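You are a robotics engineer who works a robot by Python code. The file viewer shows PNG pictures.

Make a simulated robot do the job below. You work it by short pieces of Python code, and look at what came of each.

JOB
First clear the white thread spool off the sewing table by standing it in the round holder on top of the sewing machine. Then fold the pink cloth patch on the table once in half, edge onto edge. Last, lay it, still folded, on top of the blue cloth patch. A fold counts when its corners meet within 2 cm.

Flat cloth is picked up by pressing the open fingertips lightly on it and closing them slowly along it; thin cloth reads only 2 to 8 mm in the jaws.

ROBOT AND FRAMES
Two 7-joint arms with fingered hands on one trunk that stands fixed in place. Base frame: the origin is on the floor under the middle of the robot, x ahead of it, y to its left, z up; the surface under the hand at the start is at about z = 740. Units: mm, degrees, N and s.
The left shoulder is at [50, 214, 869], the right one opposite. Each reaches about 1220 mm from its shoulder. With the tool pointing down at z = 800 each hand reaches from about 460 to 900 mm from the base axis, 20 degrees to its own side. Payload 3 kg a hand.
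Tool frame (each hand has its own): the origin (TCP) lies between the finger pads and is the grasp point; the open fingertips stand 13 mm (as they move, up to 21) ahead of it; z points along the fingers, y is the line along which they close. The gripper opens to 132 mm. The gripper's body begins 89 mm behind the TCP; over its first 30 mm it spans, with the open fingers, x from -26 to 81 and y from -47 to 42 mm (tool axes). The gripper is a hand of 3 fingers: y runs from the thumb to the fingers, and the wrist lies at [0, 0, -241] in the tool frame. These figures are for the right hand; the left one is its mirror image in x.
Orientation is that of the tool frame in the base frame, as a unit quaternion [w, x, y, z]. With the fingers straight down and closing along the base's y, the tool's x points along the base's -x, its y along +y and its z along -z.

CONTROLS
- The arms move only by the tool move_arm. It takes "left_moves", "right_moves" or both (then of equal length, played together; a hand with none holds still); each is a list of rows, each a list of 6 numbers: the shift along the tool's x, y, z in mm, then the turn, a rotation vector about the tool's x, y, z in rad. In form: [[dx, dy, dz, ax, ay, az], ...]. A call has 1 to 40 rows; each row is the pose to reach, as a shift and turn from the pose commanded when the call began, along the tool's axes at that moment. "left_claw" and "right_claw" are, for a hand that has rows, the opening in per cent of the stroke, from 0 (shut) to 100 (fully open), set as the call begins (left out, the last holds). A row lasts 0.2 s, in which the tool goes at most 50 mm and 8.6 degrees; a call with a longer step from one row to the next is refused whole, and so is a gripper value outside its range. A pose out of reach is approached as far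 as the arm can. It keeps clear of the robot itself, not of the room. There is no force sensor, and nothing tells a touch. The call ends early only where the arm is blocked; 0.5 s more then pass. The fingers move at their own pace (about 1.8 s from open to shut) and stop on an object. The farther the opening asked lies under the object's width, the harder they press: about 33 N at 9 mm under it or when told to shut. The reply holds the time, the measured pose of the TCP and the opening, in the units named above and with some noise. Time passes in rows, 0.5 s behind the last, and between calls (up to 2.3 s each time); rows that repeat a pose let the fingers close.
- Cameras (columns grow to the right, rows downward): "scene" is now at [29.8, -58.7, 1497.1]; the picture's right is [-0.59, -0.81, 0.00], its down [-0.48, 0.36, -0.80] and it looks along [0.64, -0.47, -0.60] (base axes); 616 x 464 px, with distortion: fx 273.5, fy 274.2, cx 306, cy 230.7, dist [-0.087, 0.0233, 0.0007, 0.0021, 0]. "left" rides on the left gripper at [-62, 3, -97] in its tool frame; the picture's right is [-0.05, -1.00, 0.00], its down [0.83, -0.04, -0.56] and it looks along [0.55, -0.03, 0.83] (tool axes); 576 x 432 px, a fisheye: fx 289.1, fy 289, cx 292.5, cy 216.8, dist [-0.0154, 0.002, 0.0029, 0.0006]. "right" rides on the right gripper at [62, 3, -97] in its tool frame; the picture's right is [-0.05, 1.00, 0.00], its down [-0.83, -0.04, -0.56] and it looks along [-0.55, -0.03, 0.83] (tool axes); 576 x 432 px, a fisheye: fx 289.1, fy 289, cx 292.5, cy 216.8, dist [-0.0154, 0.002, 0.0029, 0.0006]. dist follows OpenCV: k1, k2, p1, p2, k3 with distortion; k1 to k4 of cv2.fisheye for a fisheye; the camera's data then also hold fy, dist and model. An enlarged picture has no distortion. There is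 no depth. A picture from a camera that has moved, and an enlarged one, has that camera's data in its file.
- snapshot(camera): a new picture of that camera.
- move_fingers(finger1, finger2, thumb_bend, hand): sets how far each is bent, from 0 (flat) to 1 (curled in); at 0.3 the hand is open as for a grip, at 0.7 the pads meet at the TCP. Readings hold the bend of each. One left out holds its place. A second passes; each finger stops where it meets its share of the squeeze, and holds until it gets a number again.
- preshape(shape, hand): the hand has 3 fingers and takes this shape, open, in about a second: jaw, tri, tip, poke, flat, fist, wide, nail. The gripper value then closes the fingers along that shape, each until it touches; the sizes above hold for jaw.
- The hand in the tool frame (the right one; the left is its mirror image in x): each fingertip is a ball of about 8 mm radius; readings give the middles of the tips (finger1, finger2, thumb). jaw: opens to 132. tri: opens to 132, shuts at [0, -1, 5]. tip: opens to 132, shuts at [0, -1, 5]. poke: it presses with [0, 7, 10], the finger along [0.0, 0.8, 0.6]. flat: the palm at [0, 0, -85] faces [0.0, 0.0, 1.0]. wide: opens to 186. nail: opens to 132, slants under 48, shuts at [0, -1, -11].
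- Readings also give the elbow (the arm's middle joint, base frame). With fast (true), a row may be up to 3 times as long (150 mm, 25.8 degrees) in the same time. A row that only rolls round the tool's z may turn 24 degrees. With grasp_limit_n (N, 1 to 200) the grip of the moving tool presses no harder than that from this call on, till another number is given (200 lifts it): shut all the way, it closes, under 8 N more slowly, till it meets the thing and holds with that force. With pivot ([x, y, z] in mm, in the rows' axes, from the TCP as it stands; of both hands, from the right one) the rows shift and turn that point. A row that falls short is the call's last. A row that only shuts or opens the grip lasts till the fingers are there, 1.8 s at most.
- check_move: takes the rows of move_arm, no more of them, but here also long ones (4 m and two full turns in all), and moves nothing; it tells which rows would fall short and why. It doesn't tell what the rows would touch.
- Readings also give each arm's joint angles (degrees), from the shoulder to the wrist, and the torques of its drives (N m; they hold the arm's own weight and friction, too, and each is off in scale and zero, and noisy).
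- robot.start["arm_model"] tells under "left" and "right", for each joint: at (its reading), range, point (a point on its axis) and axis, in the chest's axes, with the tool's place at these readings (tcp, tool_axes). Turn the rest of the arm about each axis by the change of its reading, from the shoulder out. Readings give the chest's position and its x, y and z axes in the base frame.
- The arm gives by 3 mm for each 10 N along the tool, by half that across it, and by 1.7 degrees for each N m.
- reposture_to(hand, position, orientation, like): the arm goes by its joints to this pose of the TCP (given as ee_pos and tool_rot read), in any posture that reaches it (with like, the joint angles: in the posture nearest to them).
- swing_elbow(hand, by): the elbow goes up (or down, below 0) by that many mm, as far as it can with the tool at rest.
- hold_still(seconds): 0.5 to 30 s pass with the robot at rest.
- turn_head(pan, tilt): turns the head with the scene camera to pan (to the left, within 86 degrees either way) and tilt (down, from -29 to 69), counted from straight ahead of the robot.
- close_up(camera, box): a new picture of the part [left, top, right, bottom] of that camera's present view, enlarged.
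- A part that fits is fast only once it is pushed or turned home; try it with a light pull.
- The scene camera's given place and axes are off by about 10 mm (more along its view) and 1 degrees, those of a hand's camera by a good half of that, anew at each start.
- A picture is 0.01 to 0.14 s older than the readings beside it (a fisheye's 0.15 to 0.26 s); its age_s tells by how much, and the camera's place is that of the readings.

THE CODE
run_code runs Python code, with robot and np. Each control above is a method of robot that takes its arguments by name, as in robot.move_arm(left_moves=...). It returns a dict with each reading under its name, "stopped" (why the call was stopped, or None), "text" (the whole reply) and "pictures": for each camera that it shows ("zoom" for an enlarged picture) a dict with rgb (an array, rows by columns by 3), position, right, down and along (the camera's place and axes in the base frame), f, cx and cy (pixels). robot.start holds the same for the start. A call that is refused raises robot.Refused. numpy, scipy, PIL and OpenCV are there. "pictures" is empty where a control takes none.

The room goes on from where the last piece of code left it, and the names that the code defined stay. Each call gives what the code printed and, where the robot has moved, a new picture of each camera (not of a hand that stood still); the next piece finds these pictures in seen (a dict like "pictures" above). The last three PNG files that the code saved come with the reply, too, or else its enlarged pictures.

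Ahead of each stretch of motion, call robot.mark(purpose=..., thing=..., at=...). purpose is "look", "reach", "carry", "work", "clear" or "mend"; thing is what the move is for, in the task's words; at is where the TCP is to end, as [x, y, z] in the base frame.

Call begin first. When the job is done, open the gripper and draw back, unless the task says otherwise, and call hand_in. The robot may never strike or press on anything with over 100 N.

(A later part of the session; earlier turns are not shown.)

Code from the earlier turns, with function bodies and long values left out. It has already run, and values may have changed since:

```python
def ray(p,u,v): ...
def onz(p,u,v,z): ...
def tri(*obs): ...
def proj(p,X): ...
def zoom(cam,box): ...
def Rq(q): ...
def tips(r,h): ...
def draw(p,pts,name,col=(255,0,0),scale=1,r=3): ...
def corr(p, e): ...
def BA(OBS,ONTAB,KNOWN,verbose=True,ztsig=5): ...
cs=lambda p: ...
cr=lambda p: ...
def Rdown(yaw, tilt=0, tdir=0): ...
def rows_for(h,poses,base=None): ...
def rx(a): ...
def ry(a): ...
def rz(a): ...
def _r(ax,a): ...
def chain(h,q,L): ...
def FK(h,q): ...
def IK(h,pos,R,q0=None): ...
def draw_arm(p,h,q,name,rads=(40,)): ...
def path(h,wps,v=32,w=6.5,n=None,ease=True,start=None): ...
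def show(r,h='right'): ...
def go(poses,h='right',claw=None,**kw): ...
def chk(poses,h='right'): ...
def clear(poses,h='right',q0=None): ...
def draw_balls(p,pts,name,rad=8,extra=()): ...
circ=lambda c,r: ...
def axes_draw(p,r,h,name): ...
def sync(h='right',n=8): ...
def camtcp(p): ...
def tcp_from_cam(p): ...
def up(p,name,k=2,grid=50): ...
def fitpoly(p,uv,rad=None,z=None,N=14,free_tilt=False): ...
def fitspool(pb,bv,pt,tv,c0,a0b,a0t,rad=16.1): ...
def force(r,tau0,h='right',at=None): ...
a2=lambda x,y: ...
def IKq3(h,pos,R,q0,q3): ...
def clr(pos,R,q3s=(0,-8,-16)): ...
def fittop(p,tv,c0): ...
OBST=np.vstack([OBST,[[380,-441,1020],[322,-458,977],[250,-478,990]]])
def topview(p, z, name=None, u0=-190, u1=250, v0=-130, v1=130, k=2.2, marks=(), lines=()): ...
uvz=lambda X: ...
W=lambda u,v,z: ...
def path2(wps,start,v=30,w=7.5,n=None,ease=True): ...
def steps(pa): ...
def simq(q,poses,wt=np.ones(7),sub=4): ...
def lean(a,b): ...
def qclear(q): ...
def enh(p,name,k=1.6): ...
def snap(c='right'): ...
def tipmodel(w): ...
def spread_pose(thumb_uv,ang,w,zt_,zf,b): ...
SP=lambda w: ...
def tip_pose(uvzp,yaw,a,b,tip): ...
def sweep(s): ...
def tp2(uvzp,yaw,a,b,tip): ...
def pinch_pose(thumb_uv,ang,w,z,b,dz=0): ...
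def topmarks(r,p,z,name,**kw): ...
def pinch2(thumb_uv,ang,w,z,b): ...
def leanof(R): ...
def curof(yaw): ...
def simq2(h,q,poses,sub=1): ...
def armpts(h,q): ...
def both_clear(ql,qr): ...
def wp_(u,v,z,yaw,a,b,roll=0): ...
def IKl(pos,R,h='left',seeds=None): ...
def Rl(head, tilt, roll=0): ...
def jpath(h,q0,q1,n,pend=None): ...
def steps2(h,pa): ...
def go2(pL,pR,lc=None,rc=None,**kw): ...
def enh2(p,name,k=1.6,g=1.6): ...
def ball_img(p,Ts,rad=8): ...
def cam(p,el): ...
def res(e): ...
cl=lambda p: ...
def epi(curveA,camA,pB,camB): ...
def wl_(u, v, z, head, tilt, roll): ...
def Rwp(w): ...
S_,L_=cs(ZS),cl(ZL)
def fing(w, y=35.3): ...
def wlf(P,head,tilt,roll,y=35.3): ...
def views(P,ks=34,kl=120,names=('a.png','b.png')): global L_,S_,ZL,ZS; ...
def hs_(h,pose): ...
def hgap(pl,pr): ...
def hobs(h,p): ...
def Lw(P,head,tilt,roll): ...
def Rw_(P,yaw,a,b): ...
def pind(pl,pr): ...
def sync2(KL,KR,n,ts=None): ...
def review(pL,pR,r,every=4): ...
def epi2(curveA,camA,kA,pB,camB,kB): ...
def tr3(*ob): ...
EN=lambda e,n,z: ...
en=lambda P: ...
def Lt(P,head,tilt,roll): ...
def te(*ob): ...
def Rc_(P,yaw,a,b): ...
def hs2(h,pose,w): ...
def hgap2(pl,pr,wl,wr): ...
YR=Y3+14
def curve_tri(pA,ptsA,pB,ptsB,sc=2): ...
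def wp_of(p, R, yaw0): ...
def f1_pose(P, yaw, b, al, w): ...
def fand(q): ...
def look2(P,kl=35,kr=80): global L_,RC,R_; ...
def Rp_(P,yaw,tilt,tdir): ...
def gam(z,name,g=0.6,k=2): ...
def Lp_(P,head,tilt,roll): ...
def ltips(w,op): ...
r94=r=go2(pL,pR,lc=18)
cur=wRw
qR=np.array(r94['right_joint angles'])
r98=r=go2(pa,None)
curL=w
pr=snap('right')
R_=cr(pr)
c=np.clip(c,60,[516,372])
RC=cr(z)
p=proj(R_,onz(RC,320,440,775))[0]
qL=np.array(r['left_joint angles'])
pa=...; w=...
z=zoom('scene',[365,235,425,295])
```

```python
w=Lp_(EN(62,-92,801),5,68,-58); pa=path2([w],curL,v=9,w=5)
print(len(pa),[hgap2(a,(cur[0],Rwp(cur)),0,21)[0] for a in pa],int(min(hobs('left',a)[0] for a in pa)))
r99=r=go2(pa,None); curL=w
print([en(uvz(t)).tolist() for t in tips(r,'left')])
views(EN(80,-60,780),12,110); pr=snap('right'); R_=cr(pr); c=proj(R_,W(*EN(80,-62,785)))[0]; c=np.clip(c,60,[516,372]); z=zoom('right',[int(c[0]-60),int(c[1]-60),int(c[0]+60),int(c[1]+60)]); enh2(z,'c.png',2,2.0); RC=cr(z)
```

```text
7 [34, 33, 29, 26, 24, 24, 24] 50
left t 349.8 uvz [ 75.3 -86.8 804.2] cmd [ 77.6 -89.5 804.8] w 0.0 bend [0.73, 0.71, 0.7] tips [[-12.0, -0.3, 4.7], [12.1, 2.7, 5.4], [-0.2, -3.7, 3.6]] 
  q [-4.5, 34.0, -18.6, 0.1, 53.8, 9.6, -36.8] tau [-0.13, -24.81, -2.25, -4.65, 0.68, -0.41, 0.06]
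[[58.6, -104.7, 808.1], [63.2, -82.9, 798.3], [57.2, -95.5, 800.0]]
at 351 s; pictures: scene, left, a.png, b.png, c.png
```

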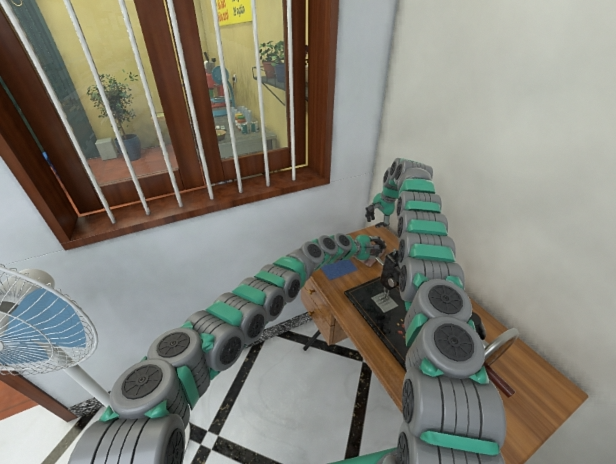

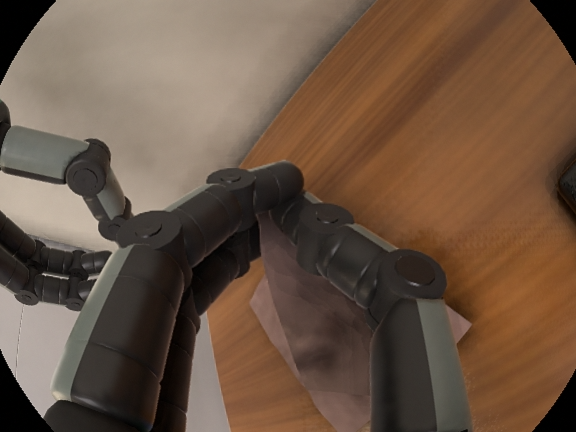

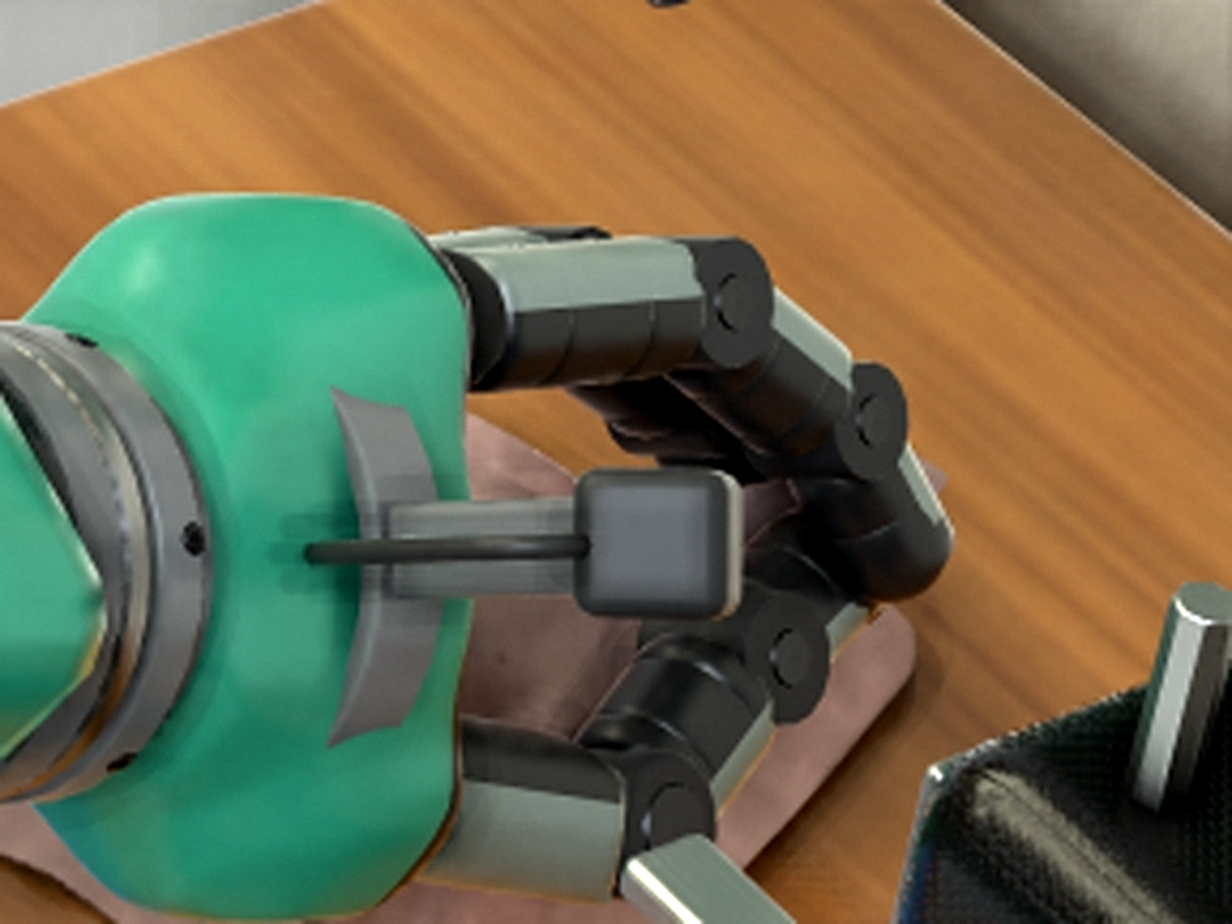

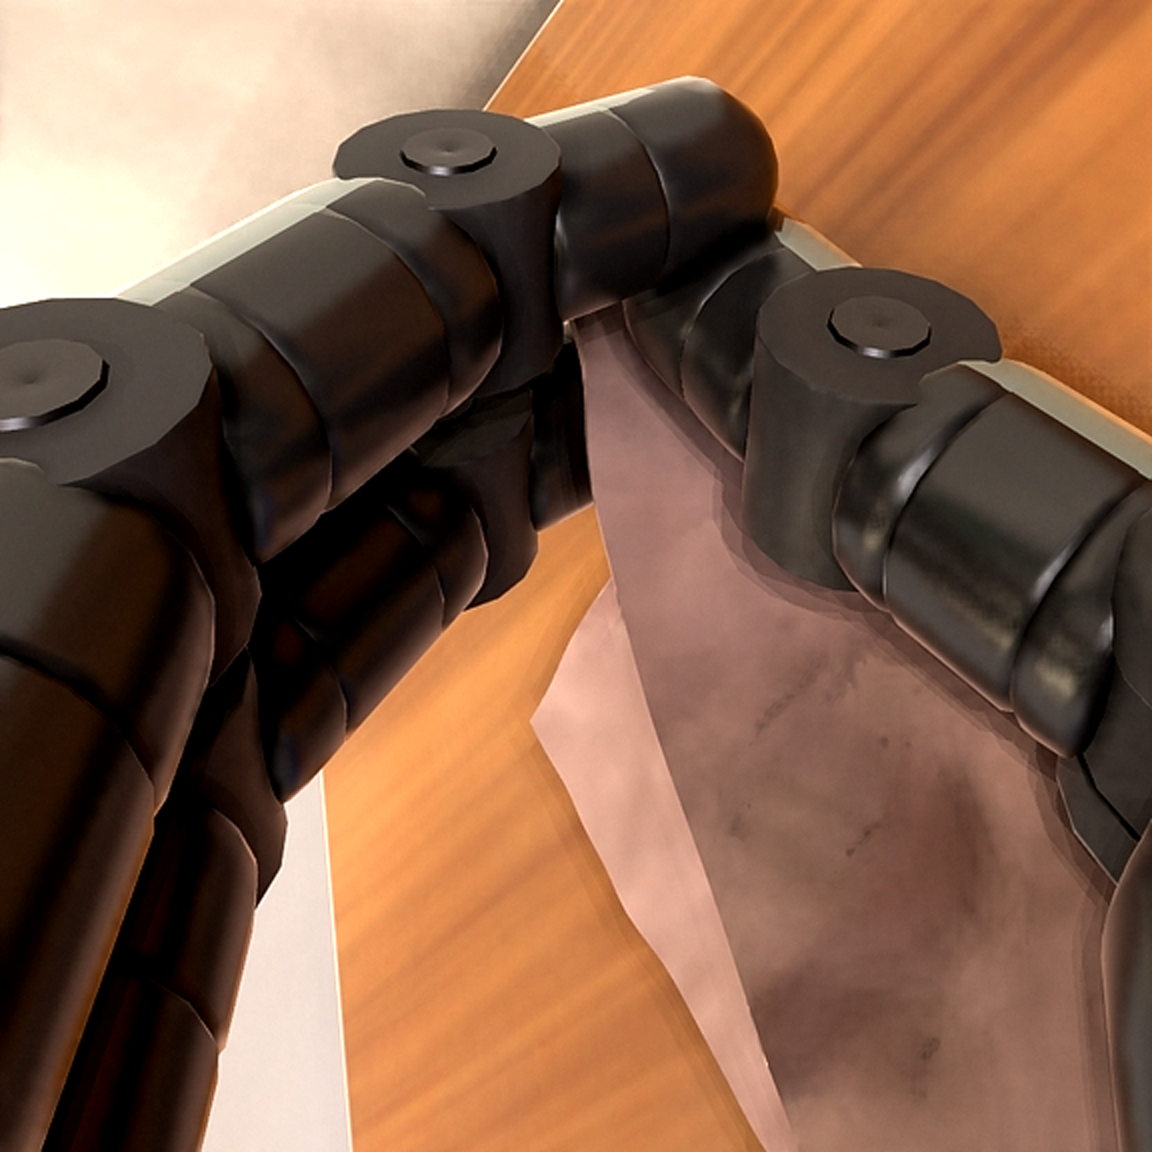

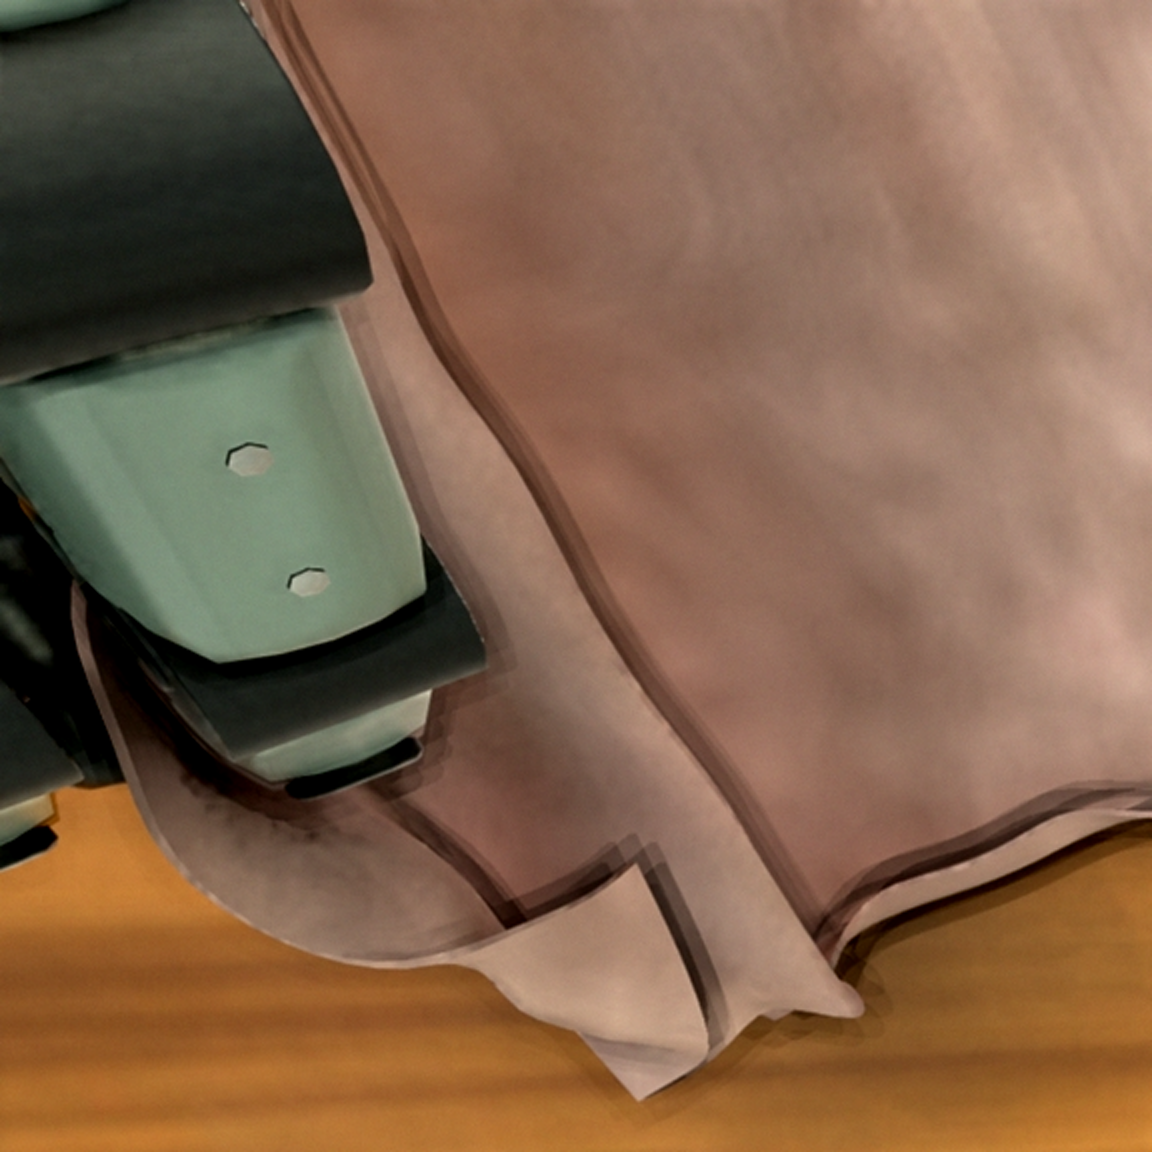

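```python
RC1=RC; qL=np.array(r['left_joint angles']); qR=np.array(r94['right_joint angles']); PL=(curL[0],Rwp(curL))
for z_ in (760,770,780,790,800): print(en(uvz(onz(RC,318.5,432.5,z_))),en(uvz(onz(RC,355,525,z_))),en(uvz(onz(RC,320,550,z_))))
print('rear tip',te((RC,320,550),(S_,470,236)))
for P,yaw,a,b in ((EN(110,-55,825),YR,13,-3),(EN(110,-55,825),YR-20,13,0),(EN(100,-70,785),YR,11,-3),(EN(100,-70,785),YR-20,11,0),(EN(100,-70,785),YR-40,11,0)):
    w=Rc_(P,yaw,a,b); pa=path2([w],cur,v=10,w=5); Q=simq2('right',qR,pa)
    print(round(yaw),[hgap2(PL,p,0,21) for p in pa[-1:]],min(hgap2(PL,p,0,21)[0] for p in pa),both_clear(qL,Q[-1]),robot.check_move(right_moves=rows_for('right',pa))['text'].split('\n')[0][:200])
```

```text
[ 94.8 -86.2 760. ] [114.9 -93.  760. ] [ 116.7 -102.8  760. ]
[ 92.7 -82.5 770. ] [111.7 -89.  770. ] [113.5 -98.2 770. ]
[ 90.7 -78.9 780. ] [108.6 -84.9 780. ] [110.3 -93.7 780. ]
[ 88.7 -75.2 790. ] [105.5 -80.9 790. ] [107.1 -89.2 790. ]
[ 86.6 -71.6 800. ] [102.4 -76.9 800. ] [103.8 -84.6 800. ]
rear tip (array([109.6, -93. , 780. ]), [0.8, 0.8])
29 [(16, (3, 9))] 16 L [-4, 34, -19, 0, 54, 10, -37] mach 109 spool 402 umax -91 vmax -103 zmin 873 | R [23, 27, -1, 0, 10, 30, -50] mach 147 spool 121 umax 121 vmax -71 zmin 1006 | LR 250 every row is in reach
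9 [(2, (3, 10))] 2 L [-4, 34, -19, 0, 54, 10, -37] mach 109 spool 402 umax -91 vmax -103 zmin 873 | R [19, 26, 2, 2, 7, 28, -31] mach 162 spool 149 umax 108 vmax -72 zmin 1007 | LR 242 every row is in reach
29 [(-6, (5, 15))] -6 L [-4, 34, -19, 0, 54, 10, -37] mach 109 spool 402 umax -91 vmax -103 zmin 873 | R [24, 27, -1, 3, 9, 27, -51] mach 146 spool 128 umax 118 vmax -83 zmin 968 | LR 228 every row is in reach
9 [(0, (8, 9))] -3 L [-4, 34, -19, 0, 54, 10, -37] mach 109 spool 402 umax -91 vmax -103 zmin 873 | R [19, 25, 1, 5, 6, 25, -32] mach 154 spool 151 umax 105 vmax -83 zmin 968 | LR 219 every row is in reach
-11 [(-11, (8, 9))] -13 L [-4, 34, -19, 0, 54, 10, -37] mach 109 spool 402 umax -91 vmax -103 zmin 873 | R [15, 26, 4, 4, 5, 26, -13] mach 152 spool 157 umax 105 vmax -83 zmin 968 | LR 219 every row is in reach
at 351 s; pictures: scene
```

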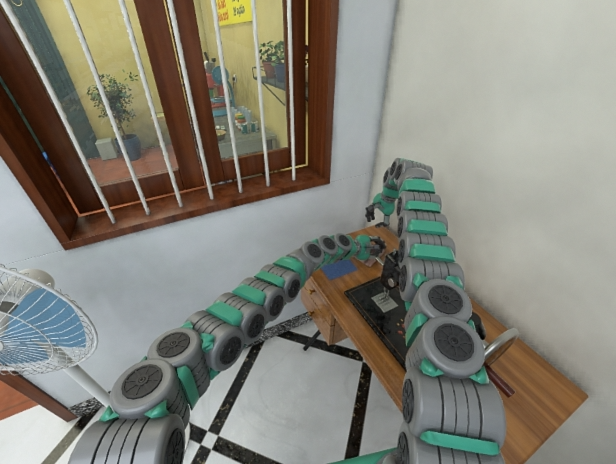

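```python
for yaw,a,b in ((-115,12,0),(-115,12,6),(-130,12,4),(-100,12,4)):
    wA=Rc_(EN(125,-25,852),-45,16,3); wB=Rc_(EN(106,-68,822),yaw,a+2,b); wC=Rc_(EN(98,-80,785),yaw,a,b)
    pa=path2([wA,wB],cur,v=12,w=12); pb=path2([wC],wB,v=10); Q=simq2('right',qR,pa+pb)
    print(yaw,a,b,len(pa),np.round(steps2('right',pa),1),[hgap2(PL,p,0,21)[0] for p in pa+pb],hgap2(PL,pb[-1],0,21),hgap2(PL,pb[-1],0,0),int(min(hobs('right',p)[0] for p in pa+pb)))
    for i in (len(pa)//2,len(pa)-1,-1): print('   ',both_clear(qL,Q[i]).split('|',1)[1])
    print('   ',robot.check_move(right_moves=rows_for('right',pa+pb))['text'].split('\n')[0][:200])
```

```text
-115 12 0 14 [11.5 11.5] [20, 14, 6, -3, -7, -6, 1, 9, 15, 18, 18, 18, 18, 17, 16, 13, 9, 2, -2, -3] (-3, (4, 11)) (-2, (4, 11)) 136
     R [6, 28, 9, -3, 6, 31, 35] mach 129 spool 157 umax 100 vmax -50 zmin 1030 | LR 253
     R [-4, 27, 17, 0, 5, 29, 85] mach 141 spool 172 umax 110 vmax -88 zmin 1003 | LR 240
     R [-5, 27, 18, 1, 3, 28, 84] mach 129 spool 172 umax 108 vmax -96 zmin 967 | LR 220
    every row is in reach
-115 12 6 14 [11.5 11.4] [20, 14, 6, -2, -6, -6, 1, 9, 14, 18, 18, 18, 18, 17, 16, 11, 3, -3, -7, -7] (-7, (4, 11)) (-7, (4, 11)) 126
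     R [5, 28, 10, -2, 5, 30, 35] mach 137 spool 163 umax 97 vmax -50 zmin 1030 | LR 251
     R [-11, 26, 20, 2, -3, 26, 85] mach 155 spool 199 umax 91 vmax -88 zmin 1002 | LR 223
     R [-12, 26, 21, 3, -4, 25, 85] mach 138 spool 195 umax 88 vmax -96 zmin 966 | LR 203
    every row is in reach
-130 12 4 15 [10.2 11.5] [20, 14, 6, -3, -6, -6, 1, 10, 18, 22, 24, 25, 22, 18, 16, 15, 12, 11, 11, 5, 3] (3, (5, 12)) (3, (5, 12)) 128
     R [5, 28, 9, -3, 6, 30, 35] mach 132 spool 160 umax 98 vmax -50 zmin 1030 | LR 252
     R [-10, 27, 20, 0, 1, 28, 99] mach 144 spool 190 umax 97 vmax -88 zmin 1002 | LR 229
     R [-12, 27, 22, 2, -1, 27, 98] mach 129 spool 188 umax 95 vmax -96 zmin 967 | LR 209
    every row is in reach
-100 12 4 14 [10.8 10.8] [21, 15, 7, -1, -5, -7, -2, 5, 9, 10, 9, 7, 4, 3, 2, 0, -6, -14, -18, -18] (-18, (4, 11)) (-16, (4, 11)) 133
     R [6, 28, 9, -2, 6, 30, 30] mach 134 spool 159 umax 98 vmax -49 zmin 1030 | LR 252
     R [-6, 25, 18, 2, -1, 26, 71] mach 158 spool 192 umax 97 vmax -88 zmin 1002 | LR 229
     R [-7, 26, 19, 4, -2, 25, 70] mach 142 spool 188 umax 95 vmax -96 zmin 967 | LR 209
    every row is in reach
at 351 s; pictures: scene
```

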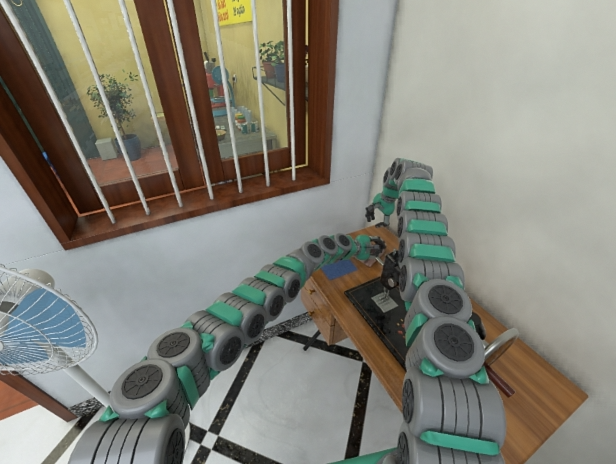

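```python
for yaw,a,b in ((-140,14,-3),(-140,12,0),(-150,14,-2),(-135,16,-4)):
    wA=Rc_(EN(140,-14,868),-45,17,0); wA2=Rc_(EN(128,-45,850),-105,17,-1); wB=Rc_(EN(108,-68,822),yaw,a+1,b); wC=Rc_(EN(100,-79,785),yaw,a,b)
    pa=path2([wA,wA2,wB],cur,v=14,w=14); pb=path2([wC],wB,v=10); Q=simq2('right',qR,pa+pb)
    print(yaw,a,b,len(pa),np.round(steps2('right',pa),1),[hgap2(PL,p,0,21)[0] for p in pa+pb],hgap2(PL,pb[-1],0,21),hgap2(PL,pb[-1],0,0),int(min(hobs('right',p)[0] for p in pa+pb)))
    for i in (3,6,9,len(pa)-1,-1): print('   ',both_clear(qL,Q[i]).split('|',1)[1])
    try: print('   ',robot.check_move(right_moves=rows_for('right',pa+pb))['text'].split('\n')[0][:200])
    except robot.Refused as ex: print(ex)
```

```text
-140 14 -3 15 [12.8 12.9] [23, 20, 13, 13, 15, 22, 31, 38, 41, 41, 41, 32, 22, 16, 12, 11, 9, 9, 11, 14, 15] (15, (5, 12)) (11, (8, 3)) 141
     R [29, 34, -4, -13, 11, 38, 5] mach 41 spool 65 umax 133 vmax -88 zmin 994 | LR 284
     R [14, 26, 4, 0, 6, 29, 33] mach 164 spool 158 umax 95 vmax -52 zmin 1044 | LR 258
     R [23, 30, -1, -5, 11, 32, 74] mach 119 spool 99 umax 124 vmax -59 zmin 1033 | LR 271
     R [21, 25, 2, 4, 11, 26, 115] mach 175 spool 149 umax 124 vmax -90 zmin 1002 | LR 249
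     R [21, 25, 2, 6, 11, 24, 114] mach 165 spool 150 umax 122 vmax -101 zmin 966 | LR 230
    right hand would fall short: row 3, 4, 5, 6, 7, 8, 9, 10 (row 3: the arm can't take that pose from this posture; short by 9.0 mm and 12.0 degrees; another posture of the arm reaches the last pose)
-140 12 0 15 [12.8 12.8] [23, 20, 13, 13, 15, 22, 31, 38, 41, 41, 41, 32, 22, 16, 12, 11, 9, 9, 11, 12, 10] (10, (5, 12)) (10, (5, 12)) 139
     R [17, 30, 2, -5, 10, 33, -2] mach 114 spool 118 umax 105 vmax -45 zmin 1039 | LR 264
     R [17, 28, 2, -3, 8, 31, 34] mach 139 spool 133 umax 105 vmax -50 zmin 1041 | LR 264
     R [19, 30, 2, -6, 11, 33, 73] mach 110 spool 104 umax 125 vmax -60 zmin 1033 | LR 272
     R [-5, 31, 18, -6, 11, 34, 111] mach 94 spool 155 umax 112 vmax -84 zmin 1004 | LR 242
     R [-10, 32, 22, -5, 13, 33, 109] mach 76 spool 161 umax 109 vmax -94 zmin 967 | LR 222
    right hand would fall short: row 3, 4, 5, 6, 7, 8, 9, 10 (row 3: the arm can't take that pose from this posture; short by 9.0 mm and 12.0 degrees; another posture of the arm reaches the last pose)
-150 14 -2 15 [12.2 13.1] [23, 20, 13, 13, 16, 23, 32, 38, 40, 40, 41, 31, 20, 11, 5, 4, 2, 2, 6, 8, 9] (9, (8, 3)) (5, (8, 3)) 142
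     R [23, 18, -3, 14, 6, 18, -6] mach 164 spool 251 umax 59 vmax -141 zmin 1022 | LR 215
     R [26, 28, -4, -2, 10, 31, 41] mach 144 spool 112 umax 112 vmax -56 zmin 1041 | LR 268
     R [20, 31, 2, -8, 12, 35, 77] mach 91 spool 94 umax 125 vmax -62 zmin 1032 | LR 270
     R [10, 36, 11, -14, 22, 40, 131] mach 27 spool 113 umax 120 vmax -90 zmin 969 | LR 246
     R [10, 38, 12, -16, 25, 40, 133] mach 15 spool 125 umax 118 vmax -101 zmin 931 | LR 227
    right hand would fall short: row 2, 3, 4, 5, 6, 7, 8, 9 (row 2: the arm can't take that pose from this posture; short by 3.0 mm and 3.0 degrees; another posture of the arm reaches the last pose)
-135 16 -4 15 [12.8 12.8] [23, 20, 13, 13, 15, 22, 31, 38, 42, 41, 41, 32, 23, 18, 15, 14, 12, 11, 13, 16, 17] (17, (5, 12)) (13, (0, 1)) 139
     R [17, 32, 2, -10, 11, 36, -1] mach 75 spool 107 umax 101 vmax -50 zmin 1021 | LR 259
     R [18, 23, 2, 6, 14, 24, 34] mach 212 spool 189 umax 95 vmax -82 zmin 1044 | LR 251
     R [20, 30, 1, -6, 11, 33, 74] mach 109 spool 100 umax 124 vmax -59 zmin 1034 | LR 271
     R [10, 36, 12, -14, 26, 39, 117] mach 19 spool 107 umax 129 vmax -97 zmin 966 | LR 250
     R [11, 38, 13, -16, 30, 40, 119] mach 18 spool 120 umax 126 vmax -107 zmin 929 | LR 232
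    right hand would fall short: row 2, 3, 4, 5, 6, 7, 8, 9, 10 (row 2: the arm can't take that pose from this posture; short by 3.0 mm and 3.0 degrees; another posture of the arm reaches the last pose)
at 351 s; pictures: scene
```

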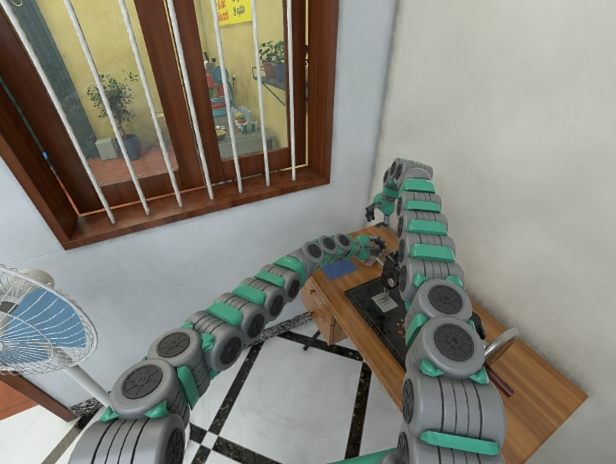

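```python
def trial(wps,v=14,w=14,show=True):
    pa=path2(wps,cur,v=v,w=w); Q=simq2('right',qR,pa,2)
    g=[hgap2(PL,p,0,21)[0] for p in pa]
    D=[np.linalg.norm(armpts('right',q)[:,None]-OBST[None],axis=2) for q in Q]
    m=min(d[:,:-3].min() for d in D); s=min(d[:,-3].min() for d in D)
    if show: print(len(pa),np.round(steps2('right',pa),1),g,'mach',int(m),'spool',int(s),'q4',[int(q[3]) for q in Q],'qend',Q[-1].round())
    return pa,Q
for zA,aA,bA in ((885,20,3),(895,20,3),(900,18,2)):
    wA=Rc_(EN(126,-22,zA),-45,aA,bA); wA2=Rc_(EN(118,-50,zA-22),-112,18,0); wB=Rc_(EN(111,-66,824),-135,16,-3)
    pa,Q=trial([wA,wA2,wB])
    print('   ',robot.check_move(right_moves=rows_for('right',pa))['text'].split('\n')[0][:200])
```

```text
15 [13.4 13.6] [22, 16, 7, 8, 17, 27, 31, 35, 38, 39, 39, 28, 21, 18, 18] mach 130 spool 133 q4 [0, 0, 0, 0, 0, 0, 0, 0, 0, 0, -1, -1, -1, -1, -1] qend [ -0.  28.  16.  -1.  10.  30. 104.]
    every row is in reach
16 [13.2 13.4] [22, 18, 11, 14, 23, 33, 37, 41, 43, 45, 44, 35, 26, 20, 18, 18] mach 131 spool 132 q4 [0, 0, 0, 0, 0, 0, 0, 0, 0, -1, -1, -1, -1, -1, -1, -1] qend [ -0.  28.  16.  -1.  10.  30. 104.]
    every row is in reach
17 [12.8 12.9] [23, 20, 14, 17, 26, 36, 40, 44, 46, 48, 48, 43, 32, 25, 19, 18, 18] mach 136 spool 129 q4 [0, -1, -2, -3, -4, -4, -4, -3, -2, -1, 0, 0, 0, 0, 0, 0, 0] qend [  1.  27.  15.  -0.  10.  30. 105.]
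    every row is in reach
at 351 s; pictures: scene
```

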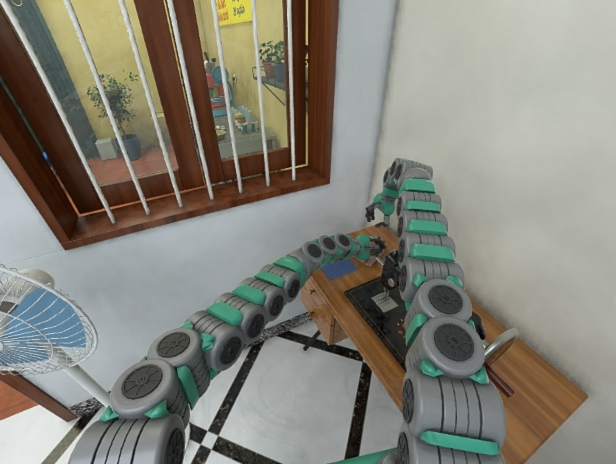

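```python
w0=Rc_(EN(128,-18,876),3,19,1); wA=Rc_(EN(126,-22,897),-48,20,3); wA2=Rc_(EN(118,-50,873),-112,18,0); wB=Rc_(EN(111,-66,824),-135,16,-3)
pa,Q=trial([w0,wA,wA2,wB],v=16,w=15)
ck=robot.check_move(right_moves=rows_for('right',pa))['text'].split('\n')[0]; print(ck)
if ck.startswith('every') and min(hgap2(PL,p,0,21)[0] for p in pa)>=14:
    robot.mark(purpose='mend',thing='pink cloth patch',at=list(wB[0].round()))
    r100=r=go2(None,pa); cur=wB; qR=np.array(r['right_joint angles'])
    print(both_clear(qL,qR))
    pr=snap('right'); R_=cr(pr); c=proj(R_,W(*EN(92,-80,782)))[0]; c=np.clip(c,60,[516,372]); z=zoom('right',[int(c[0]-60),int(c[1]-60),int(c[0]+60),int(c[1]+60)]); enh2(z,'c.png',2,2.0); RC=cr(z)
    views(EN(85,-70,790),16,110)
```

```text
15 [15.2 14.4] [24, 22, 15, 16, 25, 35, 40, 43, 45, 45, 40, 29, 21, 18, 18] mach 131 spool 129 q4 [0, -1, -1, -1, 0, 0, 0, 0, -1, -1, -1, -1, -1, -1, -1] qend [ -0.  28.  16.  -1.  10.  30. 104.]
every row is in reach
Traceback (most recent call last):
  File "code230", line 6, in <module>
    r100=r=go2(None,pa); cur=wB; qR=np.array(r['right_joint angles'])
           ~~~^^^^^^^^^
  File "code112", line 7, in go2
    r=robot.move_arm(**a,**kw); LAST['r']=r
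Refused: row 3 steps farther than a row can; nothing moved
at 351 s; pictures: scene
```

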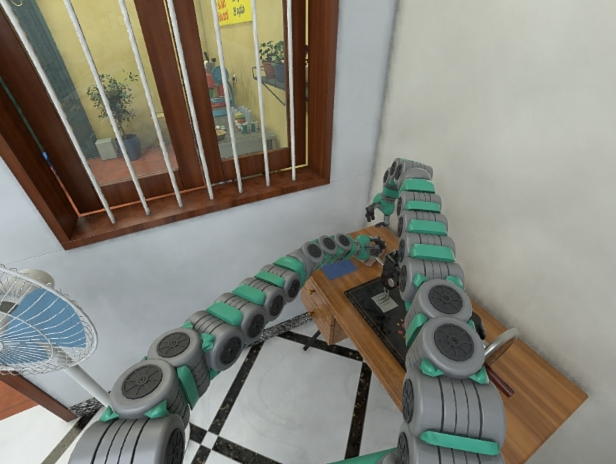

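```python
pa,Q=trial([w0,wA,wA2,wB],v=16,w=8.3)
ck=robot.check_move(right_moves=rows_for('right',pa))['text'].split('\n')[0]; print(ck)
if ck.startswith('every') and min(hgap2(PL,p,0,21)[0] for p in pa)>=13:
    r100=r=go2(None,pa); cur=wB; qR=np.array(r['right_joint angles'])
    print(both_clear(qL,qR))
    pr=snap('right'); R_=cr(pr); c=proj(R_,W(*EN(92,-80,782)))[0]; c=np.clip(c,60,[516,372]); z=zoom('right',[int(c[0]-60),int(c[1]-60),int(c[0]+60),int(c[1]+60)]); enh2(z,'c.png',2,2.0); RC=cr(z)
    views(EN(85,-70,790),16,110)
```

```text
22 [15.6  8.2] [23, 23, 18, 15, 15, 17, 22, 28, 34, 37, 40, 42, 44, 45, 45, 45, 44, 40, 30, 21, 18, 18] mach 131 spool 129 q4 [0, -1, -1, -1, -1, -1, 0, 0, 0, 0, 0, 0, 0, -1, -1, -1, -1, -1, -1, -1, -1, -1] qend [ -0.  28.  16.  -1.  10.  30. 104.]
every row is in reach
right t 355.5 uvz [113.3 -38.4 828.2] cmd [113.8 -40.5 828.8] w 21.2 bend [0.64, 0.63, 0.64] tips [[12.2, 19.1, 5.6], [-12.4, 19.3, 4.7], [0.2, -20.1, 4.2]] 
  q [0.1, 27.7, 15.6, -0.9, 10.0, 30.1, 104.4] tau [-0.15, -22.1, -0.36, -4.18, 0.38, -0.33, 0.0]
L [-4, 34, -19, 0, 54, 10, -37] mach 109 spool 402 umax -91 vmax -103 zmin 873 | R [0, 28, 16, -1, 10, 30, 104] mach 133 spool 155 umax 125 vmax -89 zmin 1003 | LR 251
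at 356 s; pictures: scene, right, c.png, a.png, b.png
```

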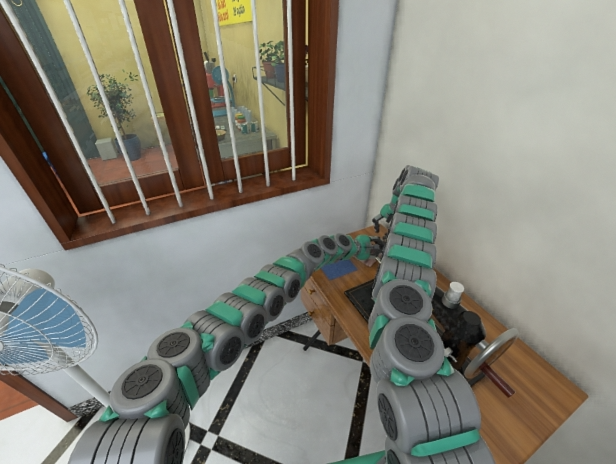

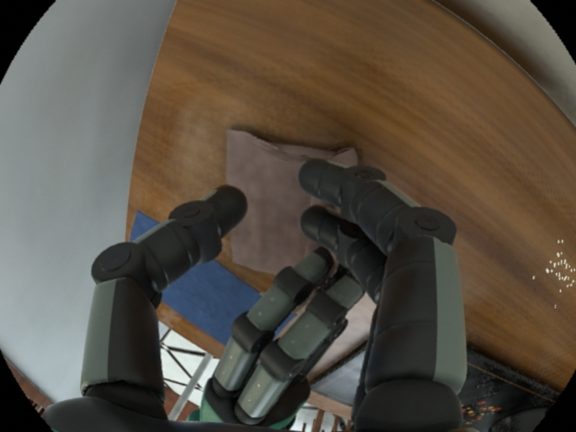

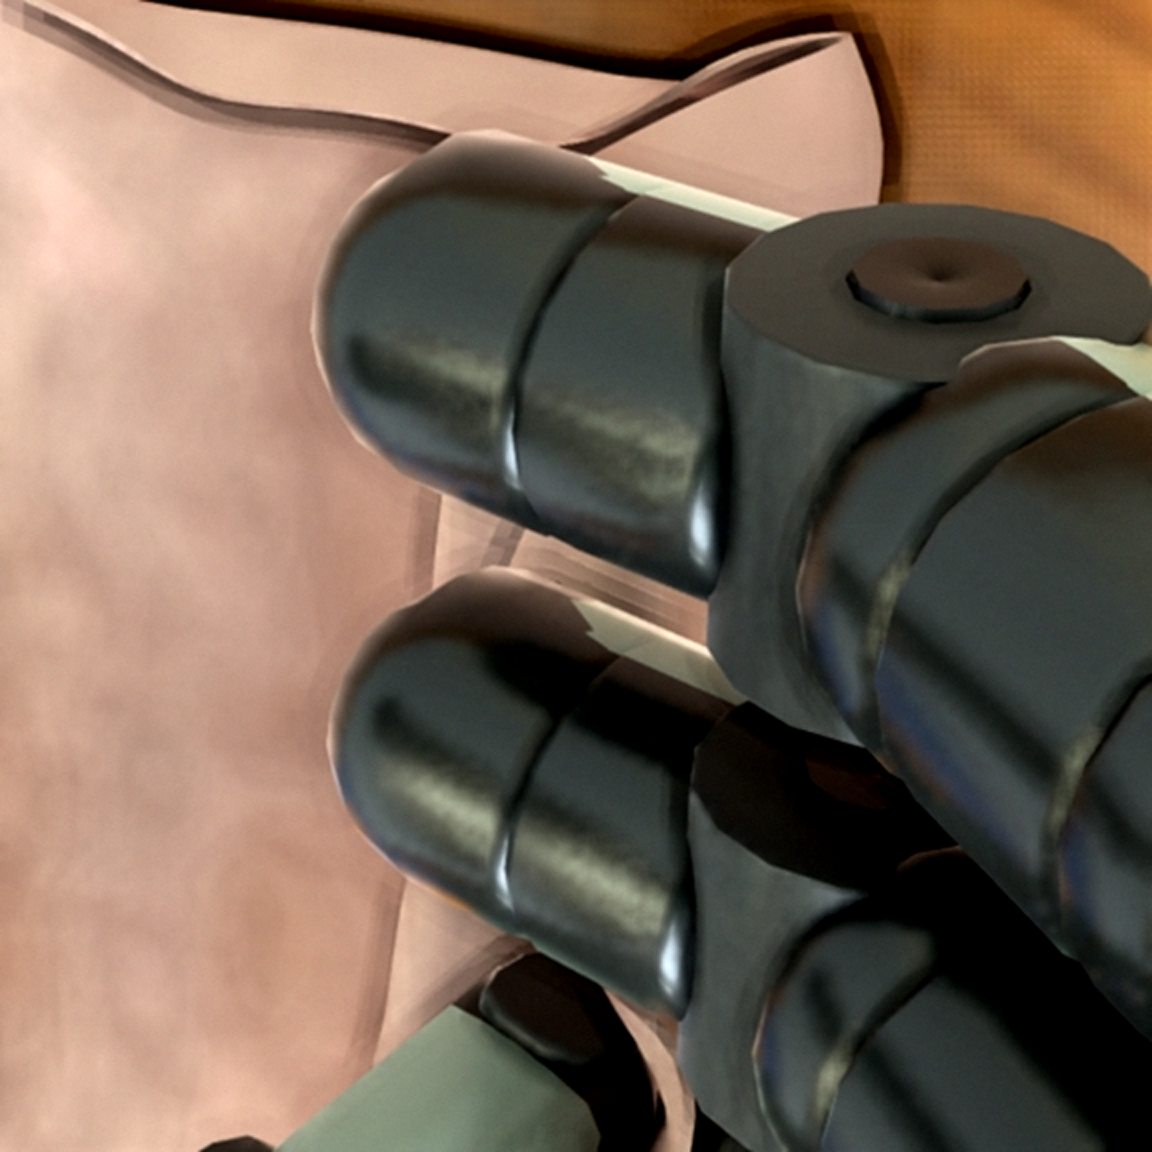

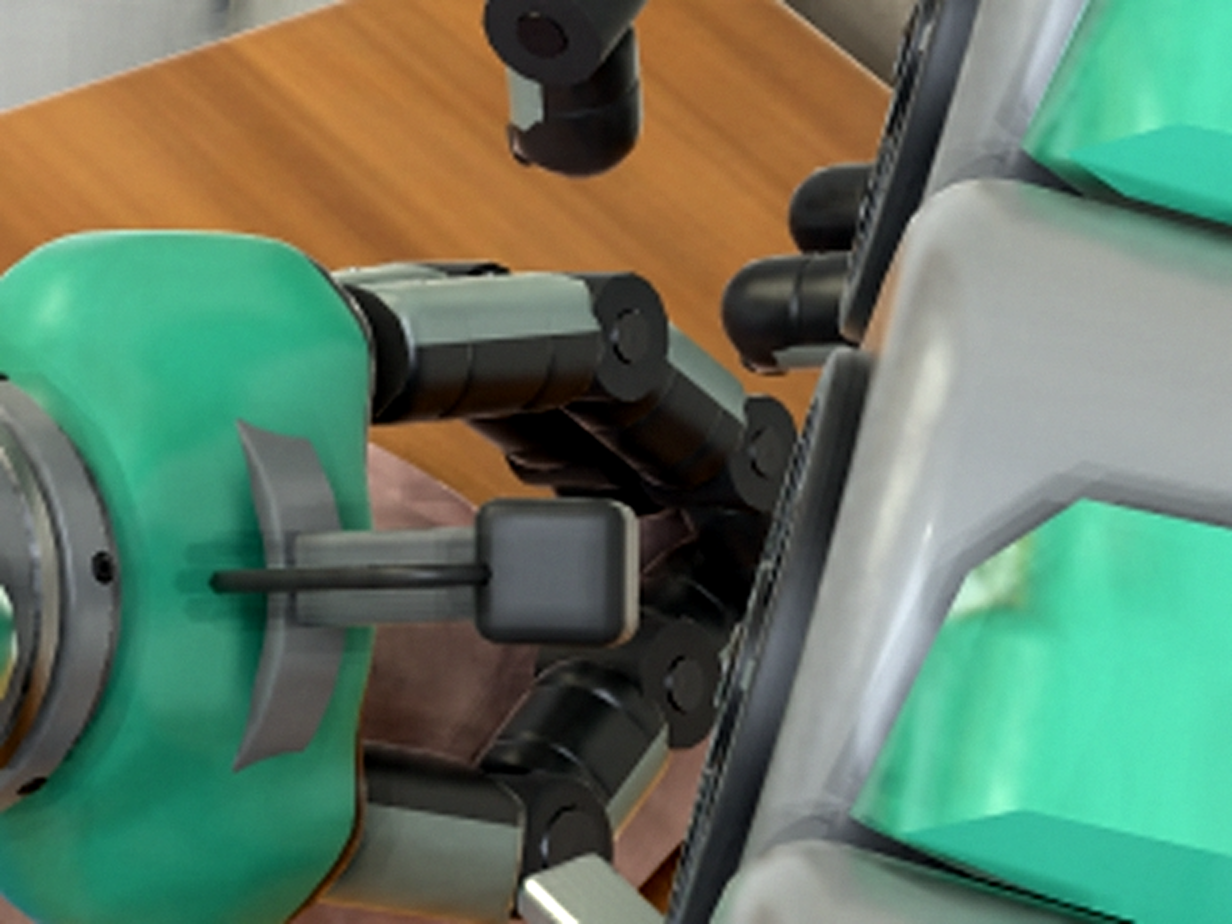

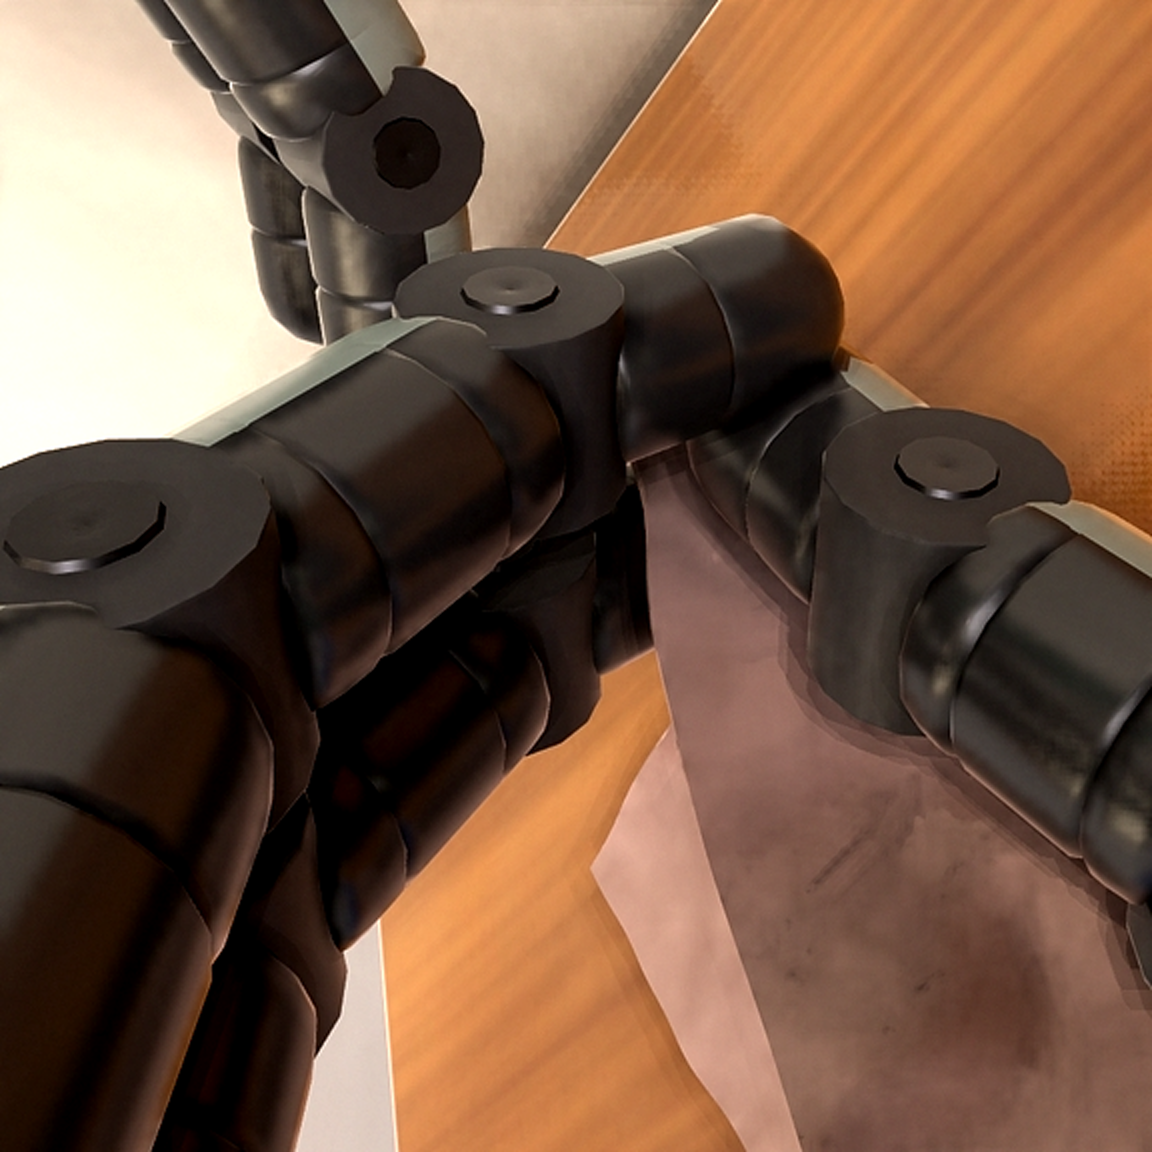

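```python
w=Rc_(EN(107,-83,812),-135,14,-3); pa,Q=trial([w],v=8,w=5)
r101=r=go2(None,pa); cur=w; qR=np.array(r['right_joint angles'])
print([en(uvz(t)).tolist() for t in tips(r,'right')])
pr=snap('right'); R_=cr(pr); c=proj(R_,W(*EN(92,-80,782)))[0]; c=np.clip(c,60,[516,372]); z=zoom('right',[int(c[0]-60),int(c[1]-60),int(c[0]+60),int(c[1]+60)]); enh2(z,'c.png',2,2.0); RC=cr(z)
for z_ in (760,770,780,790,800): print(z_,proj(RC,onz(RC1,318.5,432.5,z_))*2,proj(RC,onz(RC1,320,550,z_))*2)
```

```text
5 [6.2 0.6] [18, 17, 16, 16, 16] mach 133 spool 154 q4 [0, 0, 0, 0, 0] qend [ -1.  27.  16.  -0.   8.  30. 103.]
right t 356.7 uvz [116.8 -57.3 817.2] cmd [117.5 -57.4 816.8] w 21.2 bend [0.64, 0.63, 0.64] tips [[12.2, 19.1, 5.6], [-12.4, 19.3, 4.7], [0.2, -20.1, 4.2]] 
  q [-0.7, 27.4, 16.5, -0.1, 8.1, 29.9, 103.1] tau [-0.69, -21.47, -1.4, -4.31, 0.39, -0.06, -0.04]
[[120.2, -100.1, 808.2], [95.7, -102.1, 807.1], [105.0, -63.3, 817.9]]
760 [[769.7 409.2]] [[1071.1  107. ]]
770 [[675.8 494.9]] [[963.7 205.5]]
780 [[574.  587.9]] [[847.6 312. ]]
790 [[463.2 689. ]] [[721.6 427.5]]
800 [[342.2 799.5]] [[584.6 553.2]]
at 357 s; pictures: scene, right, c.png
```

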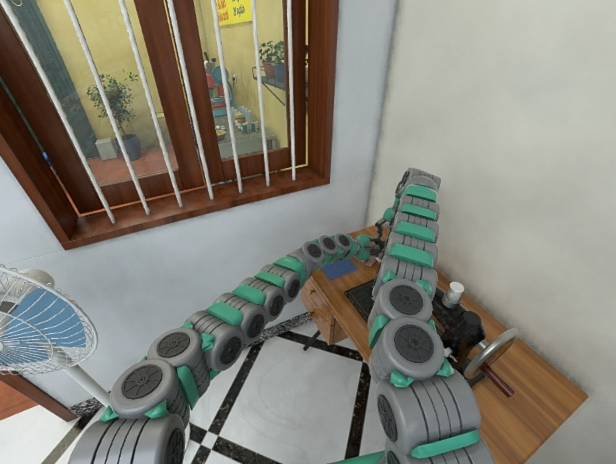

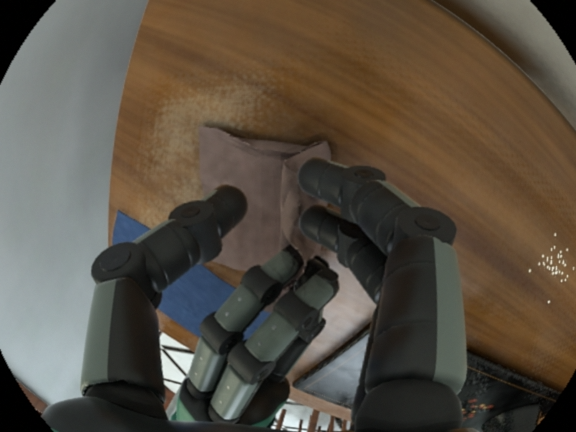

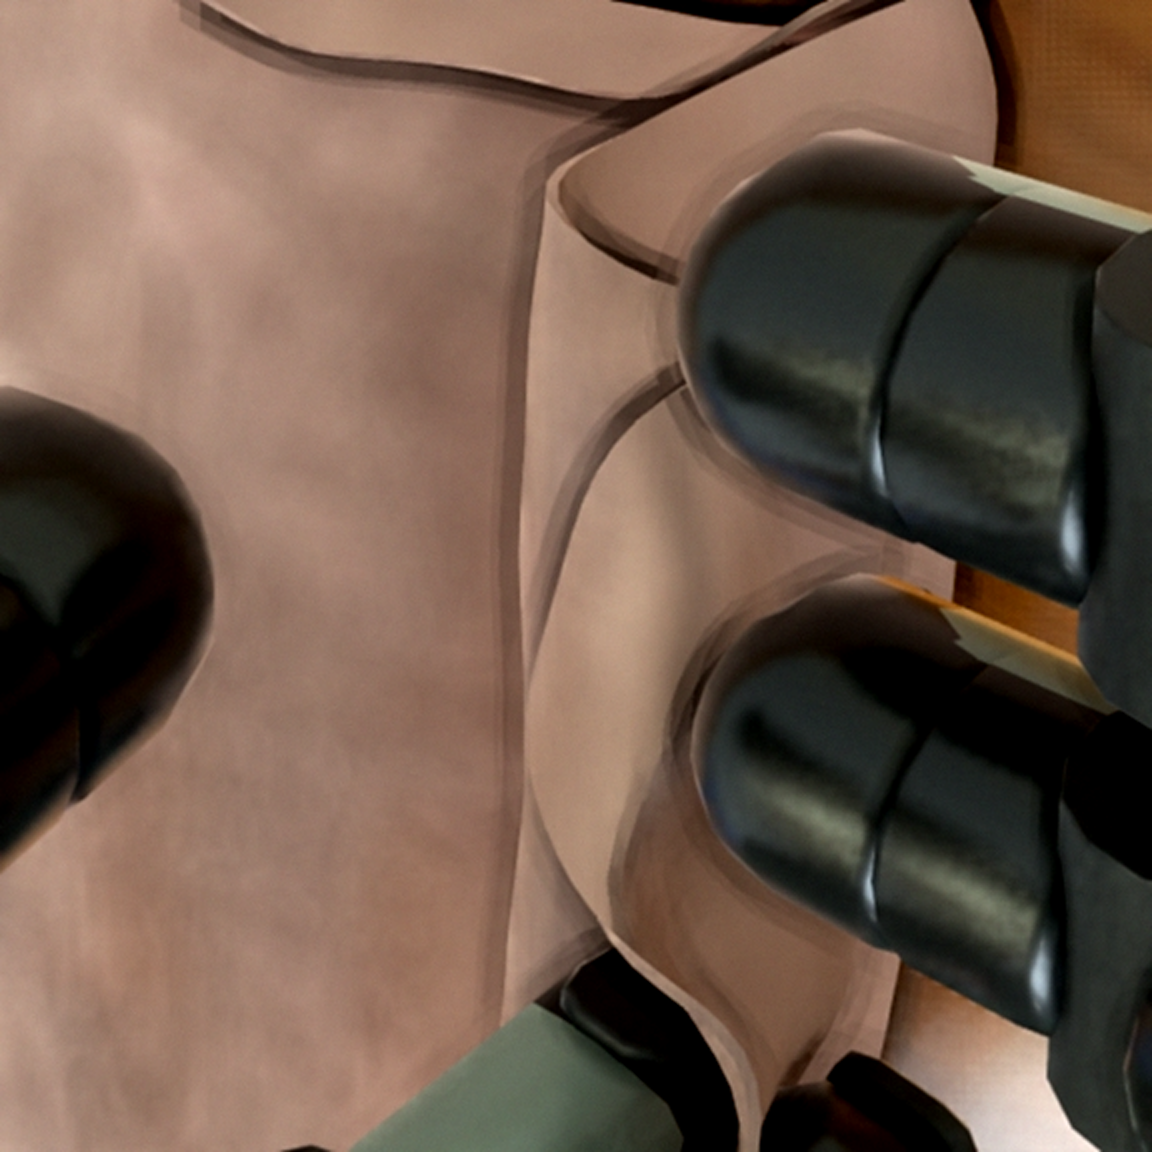

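```python
wL=Lp_(EN(58,-62,822),8,70,-62); wR=Rc_(EN(108,-56,830),-135,15,-2)
n=6; pL=path2([wL],curL,n=n); pR=path2([wR],cur,n=n)
QL=simq2('left',qL,pL,2); QR=simq2('right',qR,pR,2); print([hgap2(a,b,0,60)[0] for a,b in zip(pL,pR)],both_clear(QL[-1],QR[-1]),int(min(hobs('left',a)[0] for a in pL)))
ck=robot.check_move(left_moves=rows_for('left',pL),right_moves=rows_for('right',pR))['text'].split('\n')[0]; print(ck)
if ck.startswith('every') and min(hgap2(a,b,0,60)[0] for a,b in zip(pL,pR))>=10:
    r102=r=go2(pL,pR,rc=45); cur=wR; curL=wL; qR=np.array(r['right_joint angles']); qL=np.array(r['left_joint angles']); PL=(curL[0],Rwp(curL))
    print([en(uvz(t)).tolist() for t in tips(r,'right')],[en(uvz(t)).tolist() for t in tips(r,'left')])
    pr=snap('right'); R_=cr(pr); c=proj(R_,W(*EN(90,-55,795)))[0]; c=np.clip(c,70,[506,362]); z=zoom('right',[int(c[0]-70),int(c[1]-70),int(c[0]+70),int(c[1]+70)]); enh2(z,'c.png',2,2.0); RC=cr(z)
    views(EN(85,-55,795),12,110)
```

```text
[22, 24, 25, 27, 28, 28] L [0, 34, -21, 0, 53, 9, -39] mach 127 spool 414 umax -107 vmax -88 zmin 887 | R [0, 28, 15, -2, 9, 31, 106] mach 130 spool 159 umax 115 vmax -80 zmin 1010 | LR 252 51
every row is in reach
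left t 358.4 uvz [ 59.  -63.4 822.7] cmd [ 61.2 -64.4 825.4] w 0.0 bend [0.73, 0.71, 0.7] tips [[-12.0, -0.3, 4.7], [12.1, 2.7, 5.4], [-0.2, -3.7, 3.6]] 
  q [0.8, 34.2, -21.2, -0.2, 52.5, 8.9, -39.1] tau [0.38, -24.54, -2.39, -4.87, 0.63, -0.54, -0.15]
right t 358.4 uvz [107.  -32.8 834.2] cmd [106.7 -32.6 834.8] w 58.7 bend [0.52, 0.52, 0.52] tips [[12.2, 36.7, 5.1], [-12.3, 37.9, 5.0], [0.1, -39.3, 3.7]] 
  q [-0.3, 27.9, 15.0, -1.5, 8.7, 30.7, 106.1] tau [-0.86, -21.98, -0.38, -4.16, 0.33, -0.09, 0.01]
[[123.6, -90.9, 821.7], [99.4, -93.7, 819.0], [104.7, -18.6, 840.1]] [[54.0, -76.7, 826.1], [58.6, -54.4, 817.7], [52.8, -67.1, 818.5]]
at 360 s; pictures: scene, right, left, c.png, a.png, b.png
```

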